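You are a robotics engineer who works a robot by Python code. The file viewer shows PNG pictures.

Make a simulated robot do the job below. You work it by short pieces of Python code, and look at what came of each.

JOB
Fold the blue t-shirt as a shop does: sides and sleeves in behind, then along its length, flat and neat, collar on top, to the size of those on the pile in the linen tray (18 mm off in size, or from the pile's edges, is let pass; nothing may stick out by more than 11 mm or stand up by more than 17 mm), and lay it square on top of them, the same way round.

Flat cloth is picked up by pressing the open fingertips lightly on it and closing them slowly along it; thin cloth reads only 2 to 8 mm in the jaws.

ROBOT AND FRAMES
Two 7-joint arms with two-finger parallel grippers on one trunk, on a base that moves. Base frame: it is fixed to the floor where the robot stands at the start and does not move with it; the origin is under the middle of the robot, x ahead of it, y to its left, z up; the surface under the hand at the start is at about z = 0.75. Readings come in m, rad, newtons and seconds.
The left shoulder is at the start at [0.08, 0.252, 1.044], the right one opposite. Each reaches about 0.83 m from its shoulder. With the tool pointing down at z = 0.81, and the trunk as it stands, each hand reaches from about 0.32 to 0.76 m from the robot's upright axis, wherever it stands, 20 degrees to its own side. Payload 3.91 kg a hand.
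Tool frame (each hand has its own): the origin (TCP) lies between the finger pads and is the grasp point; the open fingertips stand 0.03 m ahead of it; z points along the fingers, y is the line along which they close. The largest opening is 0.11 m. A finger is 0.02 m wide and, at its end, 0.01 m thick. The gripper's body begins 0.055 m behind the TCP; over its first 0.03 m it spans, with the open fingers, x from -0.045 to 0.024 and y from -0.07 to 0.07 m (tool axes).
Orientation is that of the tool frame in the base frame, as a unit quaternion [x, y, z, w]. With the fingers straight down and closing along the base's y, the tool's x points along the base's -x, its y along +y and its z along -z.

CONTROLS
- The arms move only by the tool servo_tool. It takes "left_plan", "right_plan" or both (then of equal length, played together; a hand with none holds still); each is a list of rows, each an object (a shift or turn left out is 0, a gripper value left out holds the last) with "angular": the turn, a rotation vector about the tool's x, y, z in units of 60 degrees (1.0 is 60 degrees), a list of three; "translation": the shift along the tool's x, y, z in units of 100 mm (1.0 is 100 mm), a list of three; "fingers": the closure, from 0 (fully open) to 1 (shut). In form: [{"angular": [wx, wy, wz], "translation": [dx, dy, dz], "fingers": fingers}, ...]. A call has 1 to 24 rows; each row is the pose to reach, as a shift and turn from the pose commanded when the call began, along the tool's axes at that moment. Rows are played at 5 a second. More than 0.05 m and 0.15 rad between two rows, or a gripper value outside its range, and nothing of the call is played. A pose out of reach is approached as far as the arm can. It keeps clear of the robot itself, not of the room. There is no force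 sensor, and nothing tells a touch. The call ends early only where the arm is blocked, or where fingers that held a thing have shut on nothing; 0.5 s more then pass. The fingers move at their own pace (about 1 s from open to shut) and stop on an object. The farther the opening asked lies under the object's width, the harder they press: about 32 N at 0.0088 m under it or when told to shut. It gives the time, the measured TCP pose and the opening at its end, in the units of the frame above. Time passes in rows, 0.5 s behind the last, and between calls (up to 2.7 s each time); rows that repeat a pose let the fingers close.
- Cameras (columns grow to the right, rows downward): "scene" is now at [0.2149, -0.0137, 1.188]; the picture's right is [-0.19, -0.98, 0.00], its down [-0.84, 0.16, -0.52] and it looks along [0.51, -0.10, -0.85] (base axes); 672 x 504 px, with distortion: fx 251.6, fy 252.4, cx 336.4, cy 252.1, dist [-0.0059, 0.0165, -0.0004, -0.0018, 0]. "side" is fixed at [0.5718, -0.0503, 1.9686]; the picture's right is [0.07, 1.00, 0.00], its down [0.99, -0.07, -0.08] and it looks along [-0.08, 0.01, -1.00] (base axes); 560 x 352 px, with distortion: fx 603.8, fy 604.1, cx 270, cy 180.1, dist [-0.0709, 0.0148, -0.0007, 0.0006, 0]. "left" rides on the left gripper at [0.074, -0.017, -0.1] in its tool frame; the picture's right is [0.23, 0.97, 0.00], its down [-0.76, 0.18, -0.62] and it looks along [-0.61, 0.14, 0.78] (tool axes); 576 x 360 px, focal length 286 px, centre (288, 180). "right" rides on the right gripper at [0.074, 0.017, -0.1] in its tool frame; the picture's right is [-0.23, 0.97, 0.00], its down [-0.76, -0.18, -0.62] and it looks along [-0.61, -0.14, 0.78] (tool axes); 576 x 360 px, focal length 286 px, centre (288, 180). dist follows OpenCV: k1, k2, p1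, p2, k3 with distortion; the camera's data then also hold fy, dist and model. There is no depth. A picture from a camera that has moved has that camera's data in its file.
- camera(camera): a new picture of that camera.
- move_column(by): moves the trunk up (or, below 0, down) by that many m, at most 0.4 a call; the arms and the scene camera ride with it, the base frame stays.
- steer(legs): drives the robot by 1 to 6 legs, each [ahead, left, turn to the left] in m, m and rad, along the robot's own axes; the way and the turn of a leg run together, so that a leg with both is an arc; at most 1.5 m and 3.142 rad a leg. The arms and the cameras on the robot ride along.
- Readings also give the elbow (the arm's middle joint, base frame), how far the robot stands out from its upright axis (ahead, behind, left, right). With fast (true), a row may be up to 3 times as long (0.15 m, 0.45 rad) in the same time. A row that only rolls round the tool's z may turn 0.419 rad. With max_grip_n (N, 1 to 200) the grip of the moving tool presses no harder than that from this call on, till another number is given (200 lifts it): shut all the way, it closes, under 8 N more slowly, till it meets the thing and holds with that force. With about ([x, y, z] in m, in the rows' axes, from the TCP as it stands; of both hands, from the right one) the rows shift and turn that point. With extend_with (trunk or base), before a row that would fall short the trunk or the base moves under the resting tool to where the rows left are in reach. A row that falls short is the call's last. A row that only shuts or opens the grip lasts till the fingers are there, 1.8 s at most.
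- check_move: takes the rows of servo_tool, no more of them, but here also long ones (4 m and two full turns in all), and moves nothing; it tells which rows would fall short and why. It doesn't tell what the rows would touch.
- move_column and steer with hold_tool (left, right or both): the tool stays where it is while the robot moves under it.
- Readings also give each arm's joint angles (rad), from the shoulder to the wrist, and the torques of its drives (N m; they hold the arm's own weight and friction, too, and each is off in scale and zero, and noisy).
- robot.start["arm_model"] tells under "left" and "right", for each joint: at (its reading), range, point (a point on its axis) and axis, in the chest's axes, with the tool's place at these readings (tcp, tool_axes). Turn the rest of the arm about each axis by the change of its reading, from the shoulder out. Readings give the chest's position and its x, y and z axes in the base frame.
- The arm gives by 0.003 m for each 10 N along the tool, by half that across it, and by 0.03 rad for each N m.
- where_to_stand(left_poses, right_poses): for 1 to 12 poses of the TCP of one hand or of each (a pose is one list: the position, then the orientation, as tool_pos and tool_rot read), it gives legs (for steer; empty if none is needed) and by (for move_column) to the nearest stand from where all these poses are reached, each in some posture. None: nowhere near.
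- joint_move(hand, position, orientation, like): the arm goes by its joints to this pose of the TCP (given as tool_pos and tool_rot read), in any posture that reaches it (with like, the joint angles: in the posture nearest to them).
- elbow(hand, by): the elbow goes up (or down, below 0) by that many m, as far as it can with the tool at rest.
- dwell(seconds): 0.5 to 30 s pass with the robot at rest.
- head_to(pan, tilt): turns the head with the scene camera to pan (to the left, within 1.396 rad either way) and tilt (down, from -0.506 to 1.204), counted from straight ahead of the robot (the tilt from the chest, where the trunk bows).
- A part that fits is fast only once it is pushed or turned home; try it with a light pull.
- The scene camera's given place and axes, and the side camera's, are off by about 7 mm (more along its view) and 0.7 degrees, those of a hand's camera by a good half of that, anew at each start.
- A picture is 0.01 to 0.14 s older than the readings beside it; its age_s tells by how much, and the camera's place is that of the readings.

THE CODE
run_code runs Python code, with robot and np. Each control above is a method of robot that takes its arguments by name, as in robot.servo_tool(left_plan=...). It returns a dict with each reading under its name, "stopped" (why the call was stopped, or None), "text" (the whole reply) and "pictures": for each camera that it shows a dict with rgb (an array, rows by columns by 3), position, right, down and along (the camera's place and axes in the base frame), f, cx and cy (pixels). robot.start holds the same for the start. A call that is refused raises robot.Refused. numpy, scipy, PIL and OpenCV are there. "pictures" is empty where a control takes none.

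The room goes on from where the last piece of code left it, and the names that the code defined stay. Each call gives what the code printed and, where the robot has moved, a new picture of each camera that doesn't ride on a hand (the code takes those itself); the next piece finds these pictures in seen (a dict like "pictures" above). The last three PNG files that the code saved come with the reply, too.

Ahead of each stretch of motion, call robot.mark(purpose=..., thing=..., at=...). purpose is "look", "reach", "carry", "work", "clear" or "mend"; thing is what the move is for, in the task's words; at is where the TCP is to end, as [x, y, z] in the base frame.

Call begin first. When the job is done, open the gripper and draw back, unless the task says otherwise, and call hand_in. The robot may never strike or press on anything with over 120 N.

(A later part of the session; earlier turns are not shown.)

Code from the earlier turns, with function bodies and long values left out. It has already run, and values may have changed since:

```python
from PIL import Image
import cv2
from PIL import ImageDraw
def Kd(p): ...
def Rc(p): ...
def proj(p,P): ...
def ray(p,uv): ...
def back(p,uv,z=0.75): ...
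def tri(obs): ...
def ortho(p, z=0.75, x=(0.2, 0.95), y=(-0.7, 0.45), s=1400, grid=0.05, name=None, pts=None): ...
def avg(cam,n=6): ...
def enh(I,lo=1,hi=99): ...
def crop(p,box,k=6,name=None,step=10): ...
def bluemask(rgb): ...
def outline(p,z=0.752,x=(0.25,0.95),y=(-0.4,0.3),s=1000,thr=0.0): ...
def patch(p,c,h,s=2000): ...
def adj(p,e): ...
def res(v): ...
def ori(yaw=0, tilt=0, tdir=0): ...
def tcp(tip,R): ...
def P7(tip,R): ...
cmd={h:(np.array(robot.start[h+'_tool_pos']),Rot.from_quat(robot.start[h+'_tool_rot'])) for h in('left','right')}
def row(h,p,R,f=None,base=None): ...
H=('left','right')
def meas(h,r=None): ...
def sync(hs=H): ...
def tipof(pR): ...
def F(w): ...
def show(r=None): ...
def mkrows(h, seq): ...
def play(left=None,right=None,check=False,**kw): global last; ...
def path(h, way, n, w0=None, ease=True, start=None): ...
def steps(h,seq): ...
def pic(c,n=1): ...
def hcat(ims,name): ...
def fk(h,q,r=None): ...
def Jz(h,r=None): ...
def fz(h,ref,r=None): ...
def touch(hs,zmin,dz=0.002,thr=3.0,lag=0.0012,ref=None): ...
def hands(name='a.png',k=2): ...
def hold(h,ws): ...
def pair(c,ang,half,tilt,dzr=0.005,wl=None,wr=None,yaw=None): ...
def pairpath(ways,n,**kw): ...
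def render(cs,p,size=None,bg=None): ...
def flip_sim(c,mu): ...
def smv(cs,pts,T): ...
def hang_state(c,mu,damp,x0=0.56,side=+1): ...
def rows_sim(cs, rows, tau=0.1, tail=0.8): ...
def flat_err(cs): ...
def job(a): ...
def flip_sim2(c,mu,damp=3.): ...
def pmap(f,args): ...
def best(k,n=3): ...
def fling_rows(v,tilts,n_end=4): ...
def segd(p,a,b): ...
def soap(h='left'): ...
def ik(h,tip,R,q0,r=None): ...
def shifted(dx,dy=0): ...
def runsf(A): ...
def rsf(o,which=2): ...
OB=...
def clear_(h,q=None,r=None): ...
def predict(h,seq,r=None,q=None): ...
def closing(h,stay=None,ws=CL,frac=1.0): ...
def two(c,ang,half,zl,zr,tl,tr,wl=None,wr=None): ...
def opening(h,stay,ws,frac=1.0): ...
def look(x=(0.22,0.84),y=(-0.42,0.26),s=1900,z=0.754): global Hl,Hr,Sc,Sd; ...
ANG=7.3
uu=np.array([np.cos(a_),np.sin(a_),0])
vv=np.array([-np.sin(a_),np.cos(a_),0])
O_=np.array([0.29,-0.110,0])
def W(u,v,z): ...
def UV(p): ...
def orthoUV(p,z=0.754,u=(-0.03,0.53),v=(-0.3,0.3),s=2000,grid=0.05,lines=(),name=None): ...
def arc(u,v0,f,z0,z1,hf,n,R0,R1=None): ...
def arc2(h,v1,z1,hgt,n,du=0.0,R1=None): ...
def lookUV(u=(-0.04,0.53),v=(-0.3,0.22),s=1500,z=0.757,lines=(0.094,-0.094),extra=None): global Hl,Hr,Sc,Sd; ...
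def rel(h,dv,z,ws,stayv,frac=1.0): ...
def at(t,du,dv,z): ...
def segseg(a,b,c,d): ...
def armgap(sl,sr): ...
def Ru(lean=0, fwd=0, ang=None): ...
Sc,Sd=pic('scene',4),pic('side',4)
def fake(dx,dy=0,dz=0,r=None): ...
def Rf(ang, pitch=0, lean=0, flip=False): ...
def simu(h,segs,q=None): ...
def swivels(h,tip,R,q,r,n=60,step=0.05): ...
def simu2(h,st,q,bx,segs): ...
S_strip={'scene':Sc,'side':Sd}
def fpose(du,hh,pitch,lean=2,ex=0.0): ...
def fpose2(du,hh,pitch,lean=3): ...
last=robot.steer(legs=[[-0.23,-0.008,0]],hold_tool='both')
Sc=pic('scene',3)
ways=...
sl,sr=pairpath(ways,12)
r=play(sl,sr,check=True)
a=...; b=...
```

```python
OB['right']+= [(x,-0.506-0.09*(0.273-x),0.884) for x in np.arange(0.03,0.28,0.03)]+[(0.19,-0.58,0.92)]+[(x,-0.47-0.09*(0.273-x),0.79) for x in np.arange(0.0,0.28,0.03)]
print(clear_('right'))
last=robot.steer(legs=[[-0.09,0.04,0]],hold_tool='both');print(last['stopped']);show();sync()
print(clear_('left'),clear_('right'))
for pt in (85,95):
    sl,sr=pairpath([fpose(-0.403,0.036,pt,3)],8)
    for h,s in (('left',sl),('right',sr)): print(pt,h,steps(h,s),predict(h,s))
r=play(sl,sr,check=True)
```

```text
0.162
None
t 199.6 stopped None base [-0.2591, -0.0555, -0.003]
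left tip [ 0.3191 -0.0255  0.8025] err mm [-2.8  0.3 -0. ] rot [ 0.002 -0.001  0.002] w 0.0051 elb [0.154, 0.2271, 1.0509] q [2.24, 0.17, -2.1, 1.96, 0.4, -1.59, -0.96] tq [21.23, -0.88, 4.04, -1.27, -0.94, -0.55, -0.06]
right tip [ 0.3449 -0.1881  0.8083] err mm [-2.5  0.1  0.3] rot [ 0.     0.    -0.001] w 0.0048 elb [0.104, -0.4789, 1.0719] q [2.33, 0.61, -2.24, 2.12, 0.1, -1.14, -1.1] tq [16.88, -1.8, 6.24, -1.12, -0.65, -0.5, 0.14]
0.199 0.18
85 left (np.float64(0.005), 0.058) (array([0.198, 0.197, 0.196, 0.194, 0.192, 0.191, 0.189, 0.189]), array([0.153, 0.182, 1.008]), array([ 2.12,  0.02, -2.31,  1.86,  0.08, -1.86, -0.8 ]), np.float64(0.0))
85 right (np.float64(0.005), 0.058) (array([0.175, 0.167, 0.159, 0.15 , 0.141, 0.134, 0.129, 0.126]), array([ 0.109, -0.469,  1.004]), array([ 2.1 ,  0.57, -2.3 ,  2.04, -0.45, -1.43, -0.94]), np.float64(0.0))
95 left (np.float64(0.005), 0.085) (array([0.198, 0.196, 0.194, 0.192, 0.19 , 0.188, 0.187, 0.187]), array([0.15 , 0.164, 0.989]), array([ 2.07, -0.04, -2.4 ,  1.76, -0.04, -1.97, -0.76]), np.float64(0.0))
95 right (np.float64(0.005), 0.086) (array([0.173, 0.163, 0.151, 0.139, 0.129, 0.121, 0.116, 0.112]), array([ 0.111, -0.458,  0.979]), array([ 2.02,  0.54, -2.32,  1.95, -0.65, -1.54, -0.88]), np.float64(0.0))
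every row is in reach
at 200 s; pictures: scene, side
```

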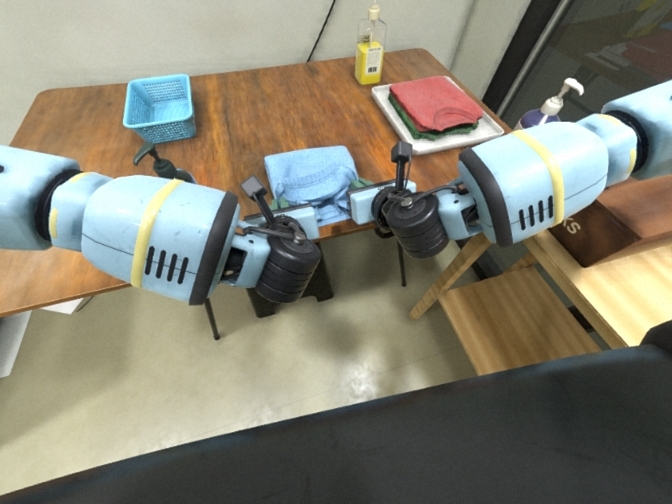

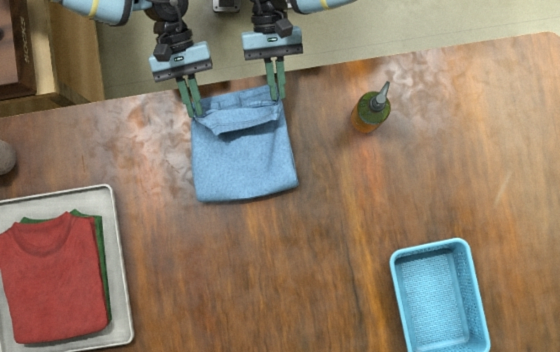

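```python
last=robot.elbow(hand='right',by=0.04);show()
sl,sr=pairpath([fpose(-0.396,0.036,93,3)],7)
for h,s in (('left',sl),('right',sr)): print(h,steps(h,s),predict(h,s))
if predict('right',sr)[0].min()>0.12:
    play(sl,sr);show();print(clear_('right'))
    lookUV(u=(-0.06,0.33),v=(-0.17,0.17),s=2200,z=0.765)
```

```text
t 200.6 stopped None base [-0.259, -0.0555, -0.004]
left tip [ 0.3186 -0.0257  0.8021] err mm [-0.5 -0.1 -0.4] rot [ 0.001  0.    -0.002] w 0.0051 elb [0.153, 0.226, 1.0531] q [2.22, 0.16, -2.11, 1.95, 0.4, -1.59, -0.96] tq [22.3, -0.59, 3.96, -0.95, -0.77, -0.55, -0.17]
right tip [ 0.3448 -0.1879  0.8082] err mm [-0.1  0.1 -0.1] rot [ 0.001 -0.002  0.003] w 0.0048 elb [0.1121, -0.4551, 1.105] q [2.42, 0.52, -2.39, 2.11, 0.09, -1.13, -0.95] tq [18.06, -0.99, 6.15, -1.32, -0.44, -0.71, 0.08]
left (np.float64(0.006), 0.092) (array([0.199, 0.197, 0.194, 0.192, 0.19 , 0.188, 0.188]), array([0.149, 0.168, 0.995]), array([ 2.06, -0.02, -2.38,  1.75, -0.02, -1.92, -0.77]), np.float64(0.0))
right (np.float64(0.006), 0.093) (array([0.202, 0.191, 0.179, 0.168, 0.158, 0.152, 0.148]), array([ 0.126, -0.434,  1.01 ]), array([ 2.11,  0.45, -2.45,  1.93, -0.53, -1.57, -0.77]), np.float64(0.0))
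t 202.6 stopped None base [-0.259, -0.0555, -0.004]
left tip [ 0.3173 -0.027   0.7875] err mm [-0.6 -0.6  1. ] rot [ 0.001 -0.    -0.005] w 0.0051 elb [0.147, 0.1861, 0.9779] q [2.01, 0.03, -2.31, 1.76, -0.12, -1.91, -0.86] tq [21.53, -2.55, 3.19, -0.74, -0.67, -0.69, -0.14]
right tip [ 0.343  -0.1882  0.7926] err mm [-0.6  0.4  0.5] rot [-0.004 -0.006 -0.002] w 0.0048 elb [0.0929, -0.4761, 0.9588] q [1.91, 0.61, -2.16, 1.93, -0.68, -1.43, -0.99] tq [16.08, -0.68, 5.62, 0.42, -0.63, -0.69, 0.09]
0.088
at 203 s; pictures: scene, side, a.png, c.png
```

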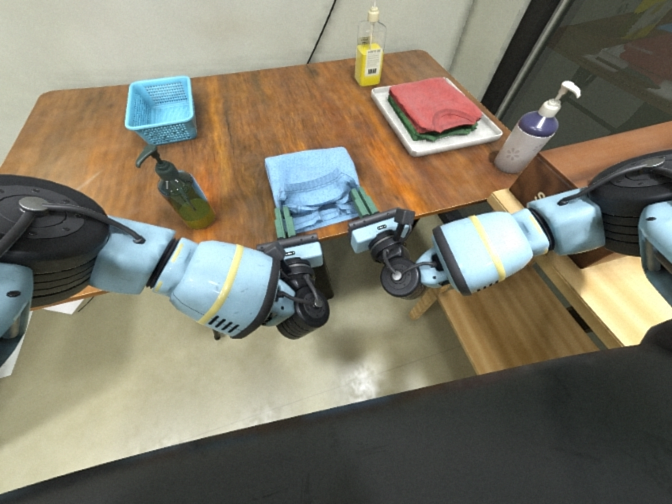

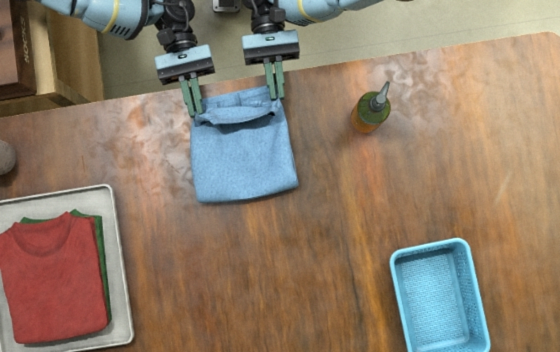

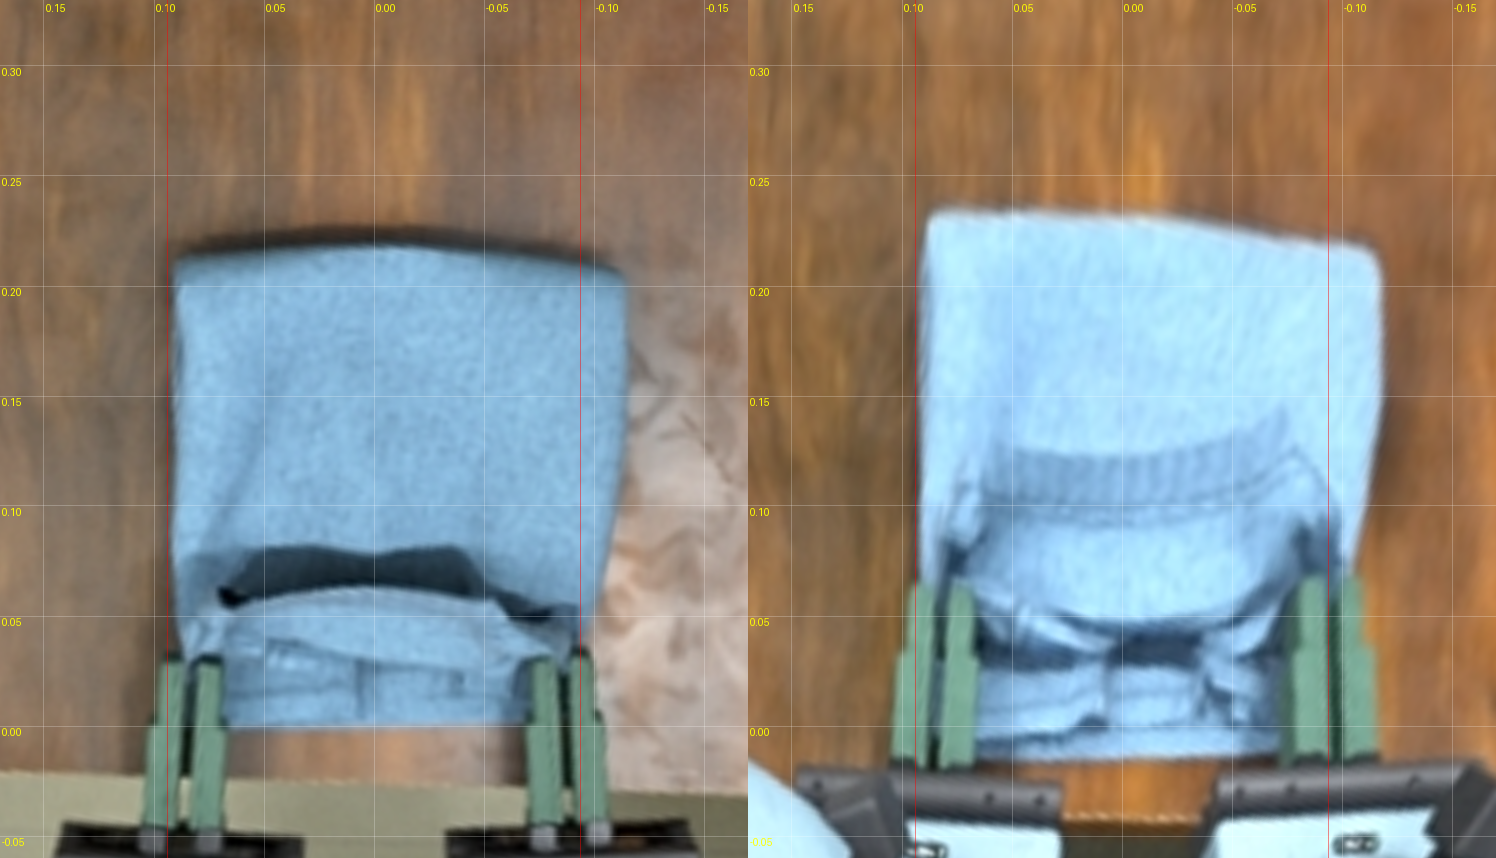

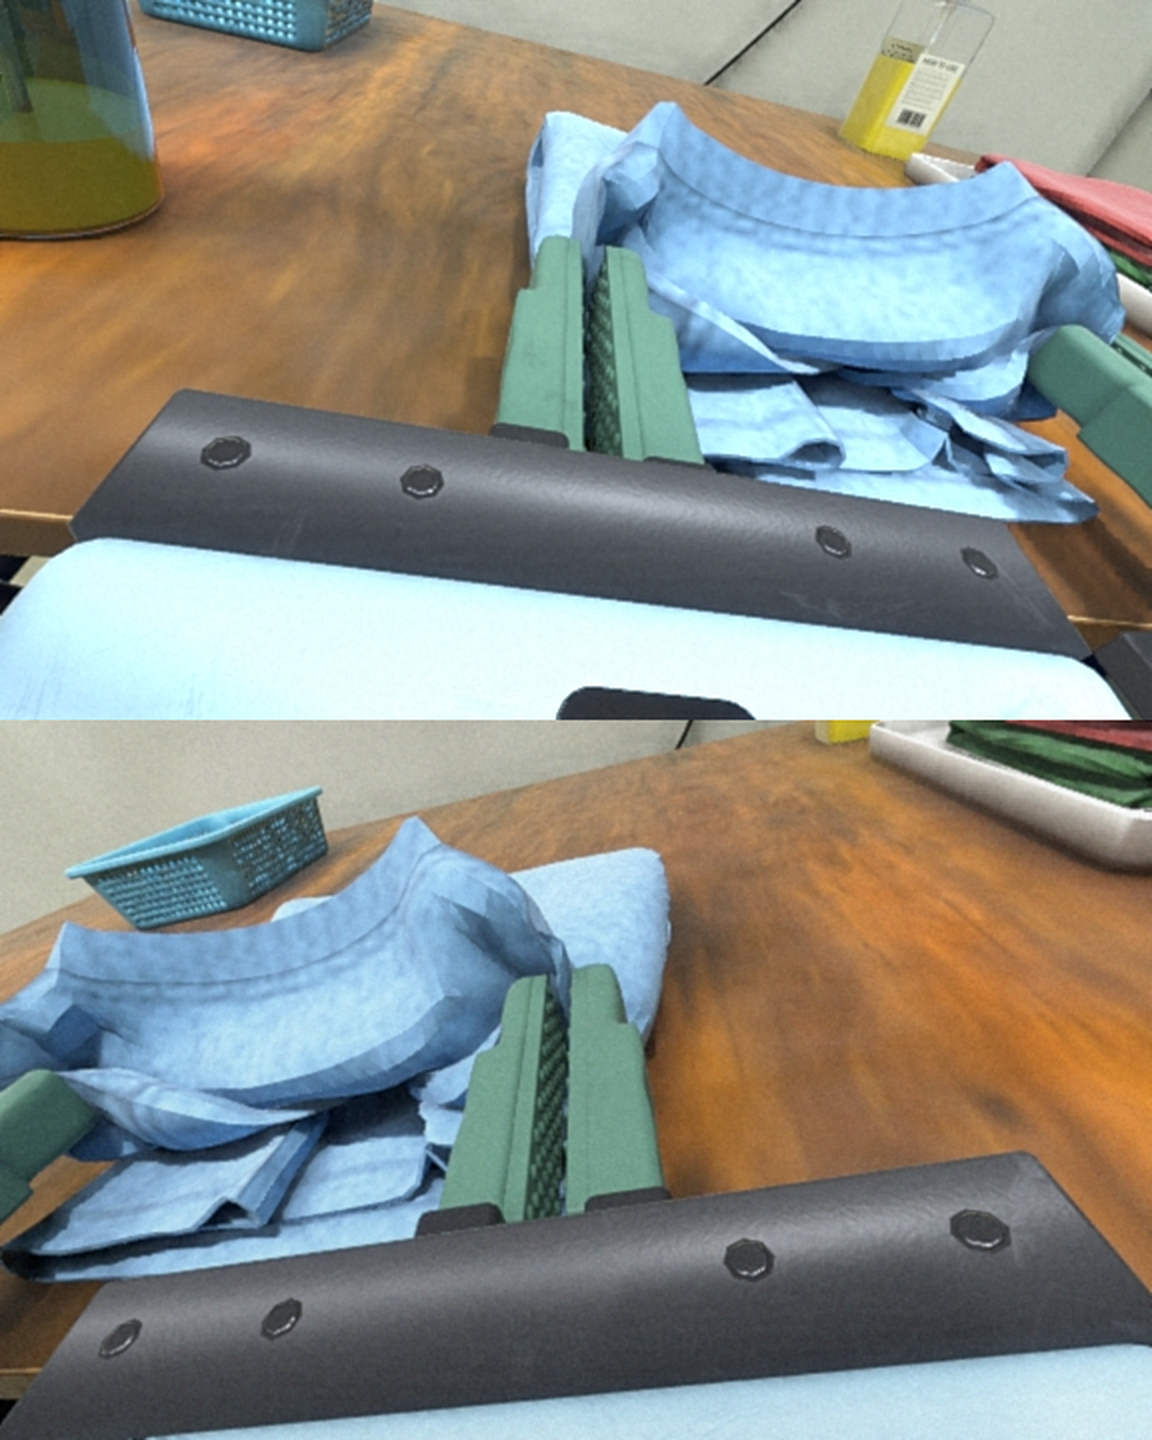

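```python
def ik3(h,tip,R,q0,r=None,lim=-2.13):
    q,e=ik(h,tip,R,q0,r)
    for it in range(25):
        if q[2]>=lim-0.005:break
        T,TA,pts,axs=fk(h,q,r);J=np.vstack([np.cross(axs,T-pts).T,axs.T]);v=np.linalg.svd(J)[2][-1]
        if abs(v[2])<0.1:break
        q,e=ik(h,tip,R,q+v*np.clip((lim-q[2])/v[2],-0.05,0.05),r)
    return q,e
def pred3(h,seq,r=None,q=None):
    q=last[h+'_joint angles'] if q is None else q;out=[];em=0
    for t,R,w in seq:
        q,e=ik3(h,t,R,q,r,-2.13 if h=='right' else -2.3);out.append(float(clear_(h,q,r)));em=max(em,e)
    return out,np.round(fk(h,q,r)[2][3],3),np.round(q,2),round(em,4)
tl,tr=tipof(cmd['left']),tipof(cmd['right'])
sl=opening('left',-vv,[0.016,0.026]);sr=opening('right',vv,[0.016,0.026])
sl+=path('left',[(at(tl,-0.035,0.016,0.789),Rf(ANG,86,3,True),0.03),(at(tl,-0.075,0.022,0.80),Rf(ANG,72,4,True),0.03)],7,w0=0.026,start=sl[-1][:2])
sr+=path('right',[(at(tr,-0.035,-0.016,0.795),Rf(ANG,86,-3,True),0.03),(at(tr,-0.075,-0.02,0.806),Rf(ANG,72,-3,True),0.03)],7,w0=0.026,start=sr[-1][:2])
for h,s in (('left',sl),('right',sr)): print(h,steps(h,s),pred3(h,s))
```

```text
left (np.float64(0.016), 0.067) ([0.185, 0.186, 0.187, 0.188, 0.19, 0.193, 0.195, 0.197, 0.199], array([0.149, 0.231, 0.993]), array([ 2.04,  0.18, -2.1 ,  2.16,  0.12, -1.95, -0.97]), np.float64(0.0002))
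right (np.float64(0.016), 0.067) ([0.081, 0.079, 0.077, 0.078, 0.081, 0.085, 0.091, 0.097, 0.102], array([ 0.057, -0.537,  1.001]), array([ 2.03,  0.84, -2.12,  2.34, -0.28, -1.35, -1.22]), np.float64(0.0))
at 203 s; pictures: none, as the robot has not moved
```

```python
print(np.round(back(Sc,np.array([[583,267.],[510,190.]]),0.795),3),np.round(back(Sc,np.array([[541,152.],[671,123.]]),0.884),3))
OB['right']=OB['right'][:5]+[(x,-0.506-0.12*(0.273-x),0.884) for x in np.arange(0.093,0.28,0.02)]+[(0.093,y,0.884) for y in np.arange(-0.75,-0.53,0.03)]+[(0.19,-0.58,0.92)]+[(x,-0.47-0.12*(0.273-x),0.79) for x in np.arange(0.0,0.28,0.03)]
print(clear_('right'))
sl=opening('left',-vv,[0.016,0.026]);sr=opening('right',vv,[0.016,0.026])
sl+=path('left',[(at(tl,-0.028,0.014,0.790),Rf(ANG,78,3,True),0.03),(at(tl,-0.075,0.018,0.802),Rf(ANG,62,4,True),0.03)],8,w0=0.026,start=sl[-1][:2])
sr+=path('right',[(at(tr,-0.028,-0.012,0.796),Rf(ANG,78,-2,True),0.03),(at(tr,-0.075,-0.014,0.808),Rf(ANG,62,-2,True),0.03)],8,w0=0.026,start=sr[-1][:2])
for h,s in (('left',sl),('right',sr)): print(h,steps(h,s),pred3(h,s))
```

```text
[[ 0.08  -0.534  0.795]
 [ 0.272 -0.509  0.795]] [[ 0.277 -0.515  0.884]
 [ 0.301 -0.792  0.884]]
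0.091
left (np.float64(0.014), 0.086) ([0.185, 0.186, 0.186, 0.188, 0.19, 0.193, 0.197, 0.201, 0.204, 0.206], array([0.149, 0.246, 1.007]), array([ 2.07,  0.23, -1.99,  2.18,  0.31, -1.84, -1.01]), np.float64(0.0002))
right (np.float64(0.014), 0.086) ([0.084, 0.082, 0.084, 0.088, 0.094, 0.101, 0.11, 0.119, 0.127, 0.133], array([ 0.066, -0.53 ,  1.026]), array([ 2.14,  0.81, -2.08,  2.36,  0.04, -1.31, -1.29]), np.float64(0.0))
at 203 s; pictures: none, as the robot has not moved
```

```python
robot.mark(purpose='clear',thing='blue t-shirt',at=tcp(at(tl,-0.075,0.018,0.802),Rf(ANG,62,4,True)).tolist())
sl=[(at(tl,-0.001,0.003,0.787),Rf(ANG,92,3,True),0.016),(at(tl,-0.004,0.007,0.787),Rf(ANG,90,3,True),0.026)]
sr=[(at(tr,-0.001,-0.003,0.7925),Rf(ANG,92,-3,True),0.016),(at(tr,-0.004,-0.006,0.7925),Rf(ANG,90,-3,True),0.026)]
sl+=path('left',[(at(tl,-0.03,0.013,0.790),Rf(ANG,78,3,True),0.03),(at(tl,-0.075,0.016,0.802),Rf(ANG,62,4,True),0.03)],7,w0=0.026,start=sl[-1][:2])
sr+=path('right',[(at(tr,-0.03,-0.011,0.796),Rf(ANG,78,-2,True),0.03),(at(tr,-0.075,-0.013,0.808),Rf(ANG,62,-2,True),0.03)],7,w0=0.026,start=sr[-1][:2])
play(sl,sr);show();print(clear_('right'))
lookUV(u=(-0.08,0.31),v=(-0.17,0.17),s=2200,z=0.765)
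```

```text
t 205.0 stopped None base [-0.259, -0.0555, -0.003]
left tip [ 0.2411 -0.0193  0.8025] err mm [-0.3  0.7  0.5] rot [ 0.    -0.004 -0.004] w 0.0301 elb [0.144, 0.2538, 0.9852] q [2.0, 0.26, -1.92, 2.18, 0.25, -1.86, -1.1] tq [19.47, -1.54, 3.88, -0.12, -0.95, -0.43, -0.02]
right tip [ 0.27   -0.2105  0.808 ] err mm [-0.9  0.4 -0.1] rot [ 0.001 -0.002 -0.001] w 0.0301 elb [0.069, -0.5281, 1.0309] q [2.15, 0.8, -2.1, 2.37, 0.04, -1.32, -1.27] tq [13.91, -1.36, 5.9, 0.27, -0.62, -0.29, 0.2]
0.137
at 205 s; pictures: scene, side, a.png, c.png
```

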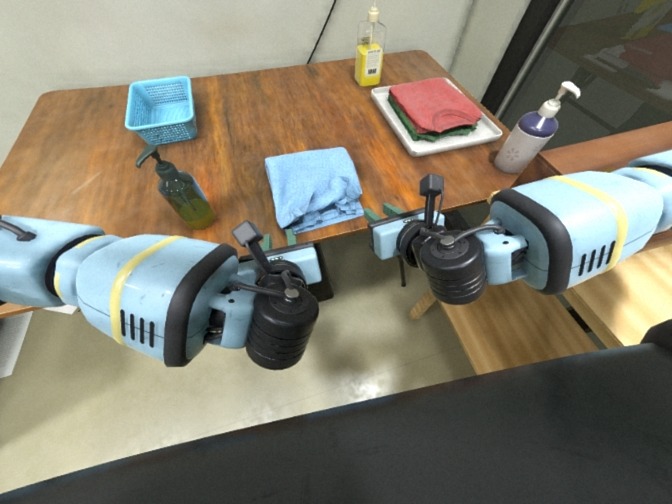

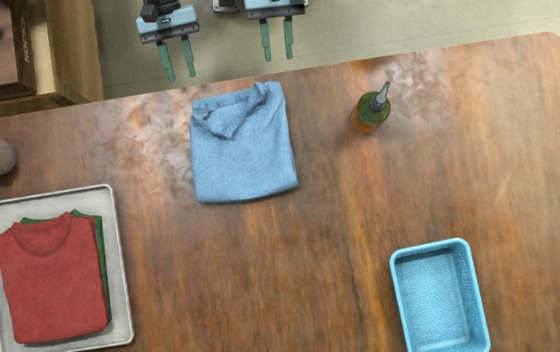

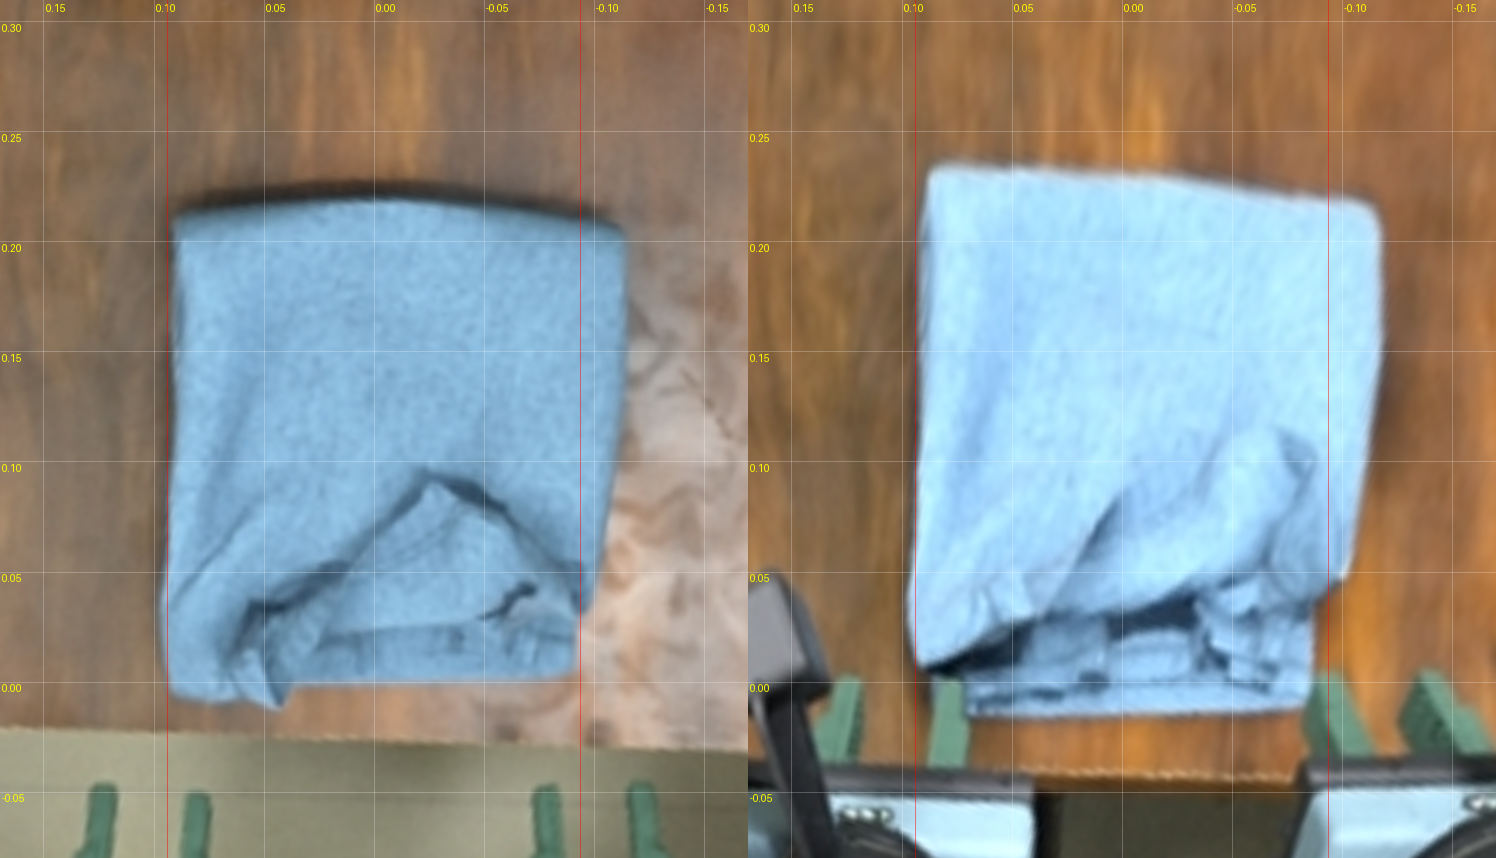

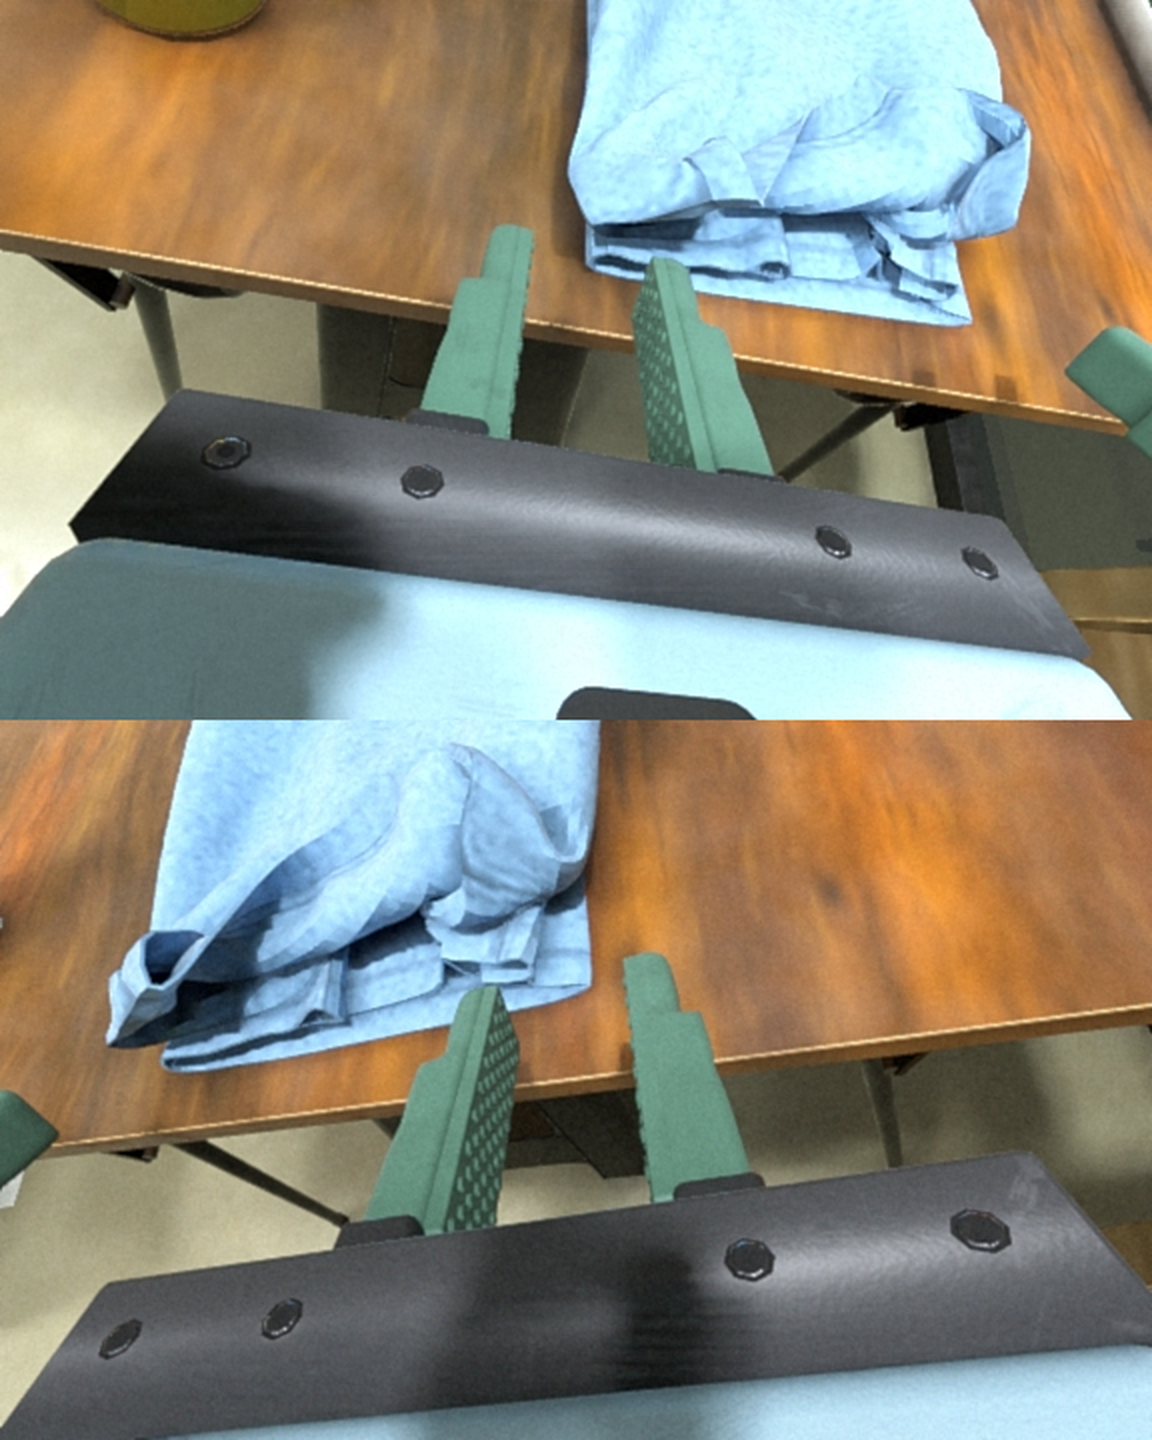

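```python
Hl,Hr=pic('left',4),pic('right',4)
for nm,a,b in (('R shoulder corner',(958/2,88/2),(463/2,(747-720)/2)),('L collar tip',(682/2,160/2),(148/2,(931-720)/2)),('hem R corner',(971/2,322/2),(591/2,(987-720)/2)),('L corner',(585/2,222/2),(107/2,(1045-720)/2))):
    X,e=tri([(Hl,np.array(a)),(Hr,np.array(b))]);print(nm,UV(X),round(X[2],4),e)
from scipy.ndimage import gaussian_filter,uniform_filter
def sweep(ps,U,V,zs,frame=None,sig=5,hp=6):
    O,a,b=frame or (O_,uu,vv);G=[]
    gs=[cv2.cvtColor(np.asarray(p['rgb']).astype(np.float32),cv2.COLOR_RGB2GRAY) for p in ps]
    UU,VV=np.meshgrid(U,V,indexing='ij');sc=[]
    for z in zs:
        P=O+UU[...,None]*a+VV[...,None]*b+[0,0,z];I=[];M=[]
        for p,g in zip(ps,gs):
            uv=proj(p,P).astype(np.float32);i=cv2.remap(g,uv[...,0],uv[...,1],cv2.INTER_CUBIC)
            M.append((uv[...,0]>1)&(uv[...,0]<g.shape[1]-2)&(uv[...,1]>1)&(uv[...,1]<g.shape[0]-2))
            i=np.log(np.maximum(i,5));i=gaussian_filter(i,1.0)-gaussian_filter(i,hp);I.append(i/np.sqrt(gaussian_filter(i*i,sig)+1e-6))
        s=0;n=0
        for i in range(len(ps)):
            for j in range(i): m=M[i]&M[j];s=s+gaussian_filter(I[i]*I[j],sig)*m;n=n+m
        sc.append(s/np.maximum(n,1))
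    sc=np.array(sc);return zs[sc.argmax(0)],sc.max(0),sc
U=np.arange(0.24,-0.03,-0.001);V=np.arange(0.12,-0.13,-0.001);zs=np.arange(0.748,0.82,0.0015)
Z,Cn,_=sweep([Hl,Hr,Sd,Sc],U,V,zs,sig=6)
def zmap(Z,Cn,U,V,lo,hi,thr=0.25,k=3):
    I=cv2.applyColorMap((np.clip((Z-lo)/(hi-lo),0,1)*255).astype(np.uint8),cv2.COLORMAP_TURBO)[...,::-1].copy();I[Cn<thr]=60
    I=Image.fromarray(I).resize((I.shape[1]*k,I.shape[0]*k),Image.NEAREST);d=ImageDraw.Draw(I)
    for i in range(10,len(U),20):
        d.text((0,i*k),'%.2f'%U[i],fill=(255,255,255))
        for j in range(10,len(V),20):
            if i==10:d.text((j*k,0),'%.2f'%V[j],fill=(255,255,255))
            if Cn[i,j]>thr:d.text((j*k-6,i*k-5),'%d'%round((Z[i,j]-0.751)*1000),fill=(0,0,0))
    return I
hcat([zmap(Z,Cn,U,V,0.75,0.81),orthoUV(Sd,0.77,(-0.03,0.24),(-0.13,0.12),3000,0.02)],'a.png')
Image.fromarray(np.vstack([Hl['rgb'][0:150,210:430],Hr['rgb'][0:150,30:250]])).resize((1100,1500),Image.LANCZOS).save('b.png')
```

```text
R shoulder corner [ 0.084  -0.0633] 0.8011 [array([ 1.4, -2.7]), array([1. , 3.3])]
L collar tip [0.0292 0.0564] 0.7952 [array([  3.8, -12.9]), array([ 5.3, 12.1])]
hem R corner [ 0.0041 -0.0938] 0.7553 [array([ 1.1, -4. ]), array([1., 5.])]
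L corner [0.0024 0.0877] 0.7786 [array([ 1. , -5.7]), array([1.9, 4.9])]
at 205 s; pictures: a.png, b.png
```

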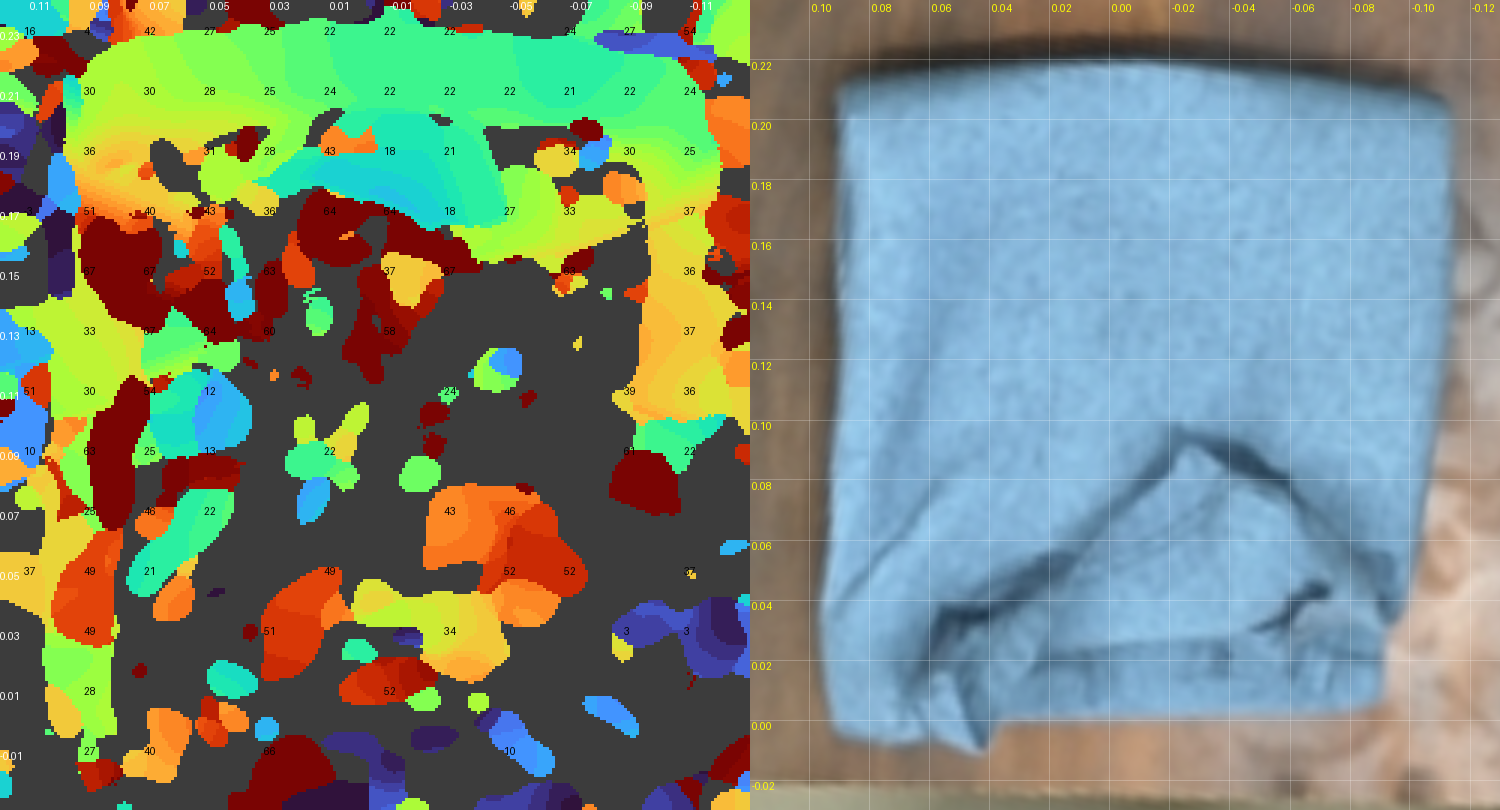

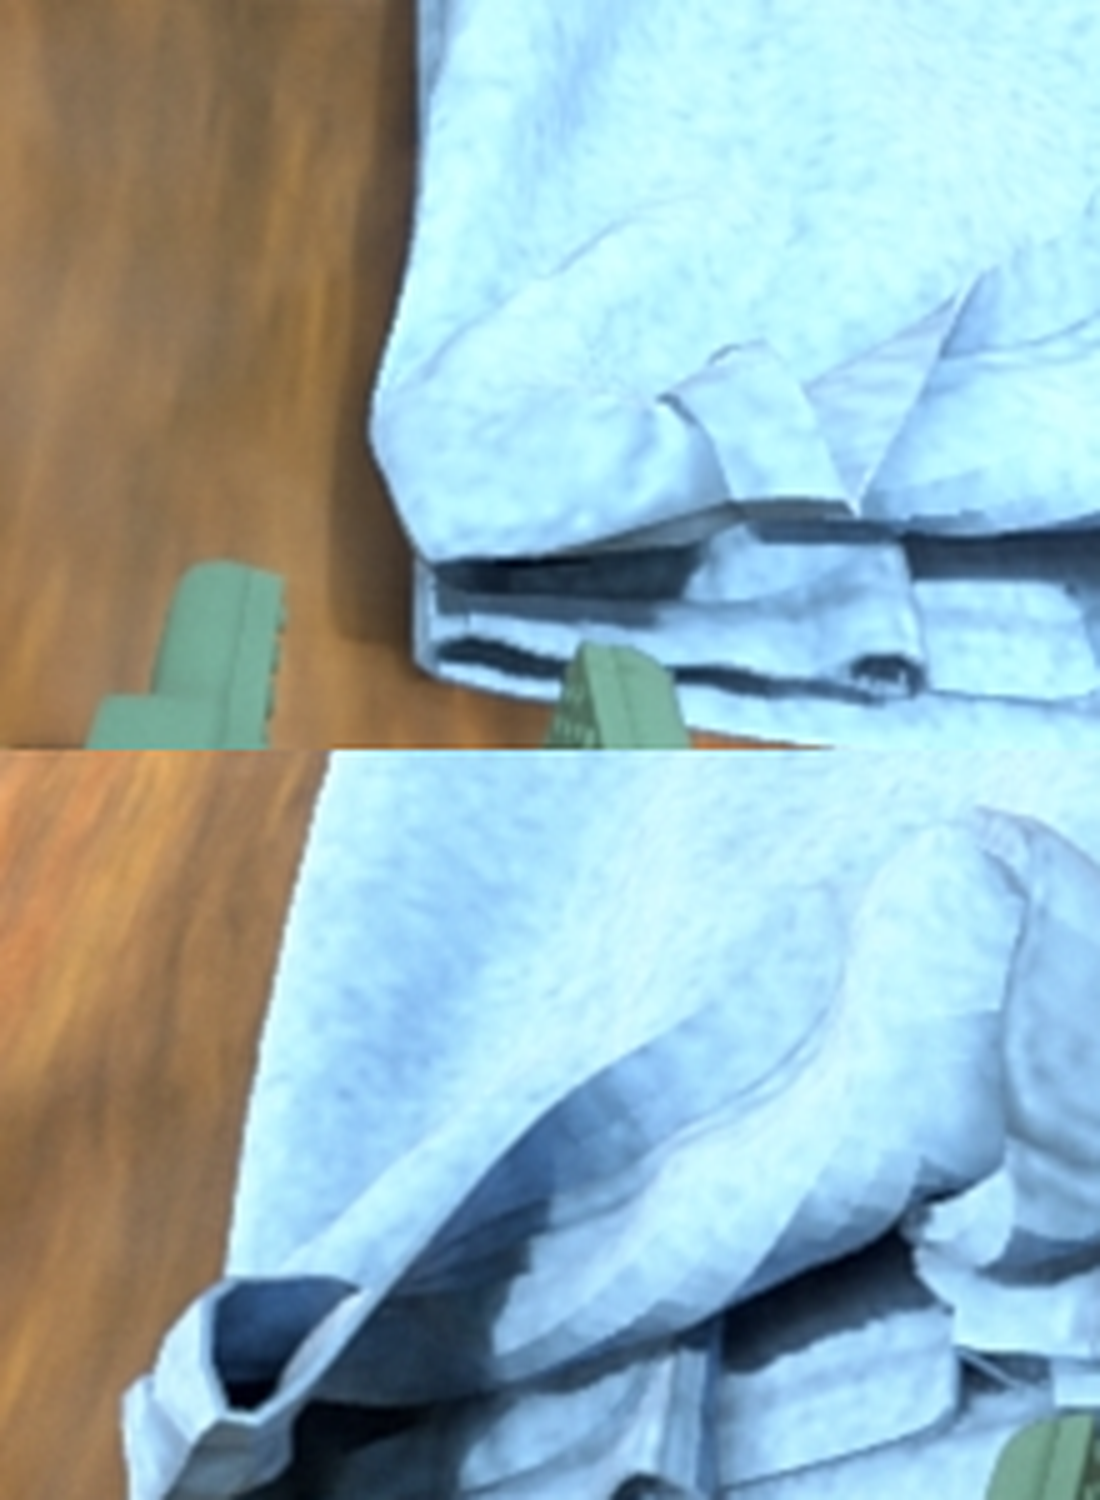

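```python
RL,RR=Rf(ANG,0,6,True),Rf(ANG,0,-3,True)
sl=path('left',[(W(0.01,0.09,0.825),Rf(ANG,35,6,True),0.04),(W(0.06,0.08,0.815),Rf(ANG,8,6,True),0.04),(W(0.078,0.076,0.786),RL,0.04)],12)
sr=path('right',[(W(0.03,-0.085,0.838),Rf(ANG,35,-3,True),0.035),(W(0.11,-0.06,0.825),Rf(ANG,8,-3,True),0.035),(W(0.128,-0.054,0.791),RR,0.035)],12)
for h,s in (('left',sl),('right',sr)): print(h,steps(h,s),pred3(h,s))
print(armgap(sl,sr))
if max(steps('left',sl)[1],steps('right',sr)[1])<0.148:
    robot.mark(purpose='mend',thing='blue t-shirt, collar fallen back',at=tcp(W(-0.03,-0.06,0.778),RR).tolist())
    play(sl,sr);show()
    lookUV(u=(-0.08,0.31),v=(-0.17,0.17),s=2200,z=0.78)
```

```text
left (np.float64(0.018), 0.115) ([0.208, 0.209, 0.21, 0.207, 0.2, 0.19, 0.178, 0.166, 0.154, 0.143, 0.13, 0.12], array([0.15 , 0.229, 1.005]), array([ 2.02,  0.19, -1.47,  1.13,  1.47, -1.49, -2.07]), np.float64(0.0))
right (np.float64(0.024), 0.115) ([0.149, 0.165, 0.184, 0.204, 0.223, 0.238, 0.247, 0.251, 0.255, 0.26, 0.266, 0.277], array([ 0.153, -0.298,  1.051]), array([ 2.2 ,  0.06, -1.9 ,  0.66,  1.91, -1.39, -2.71]), np.float64(0.0002))
[0.195 0.194 0.191 0.187 0.183 0.178 0.171 0.164 0.158 0.153 0.148 0.144]
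t 208.1 stopped None base [-0.259, -0.0555, -0.003]
left tip [ 0.3571 -0.0243  0.7857] err mm [-0.6  0.4 -0.3] rot [0.    0.001 0.001] w 0.0403 elb [0.1499, 0.23, 1.001] q [2.01, 0.19, -1.45, 1.14, 1.45, -1.5, -2.07] tq [25.97, -1.65, 4.43, -0.37, 0.34, -0.02, -0.07]
right tip [ 0.4229 -0.1473  0.791 ] err mm [-0.9 -0.   0. ] rot [-0.    -0.001 -0.001] w 0.033 elb [0.1529, -0.302, 1.0469] q [2.18, 0.07, -1.84, 0.68, 1.84, -1.4, -2.69] tq [24.05, -1.28, 3.98, -3.25, 0.11, -0.06, 0.14]
at 208 s; pictures: scene, side, a.png, c.png
```

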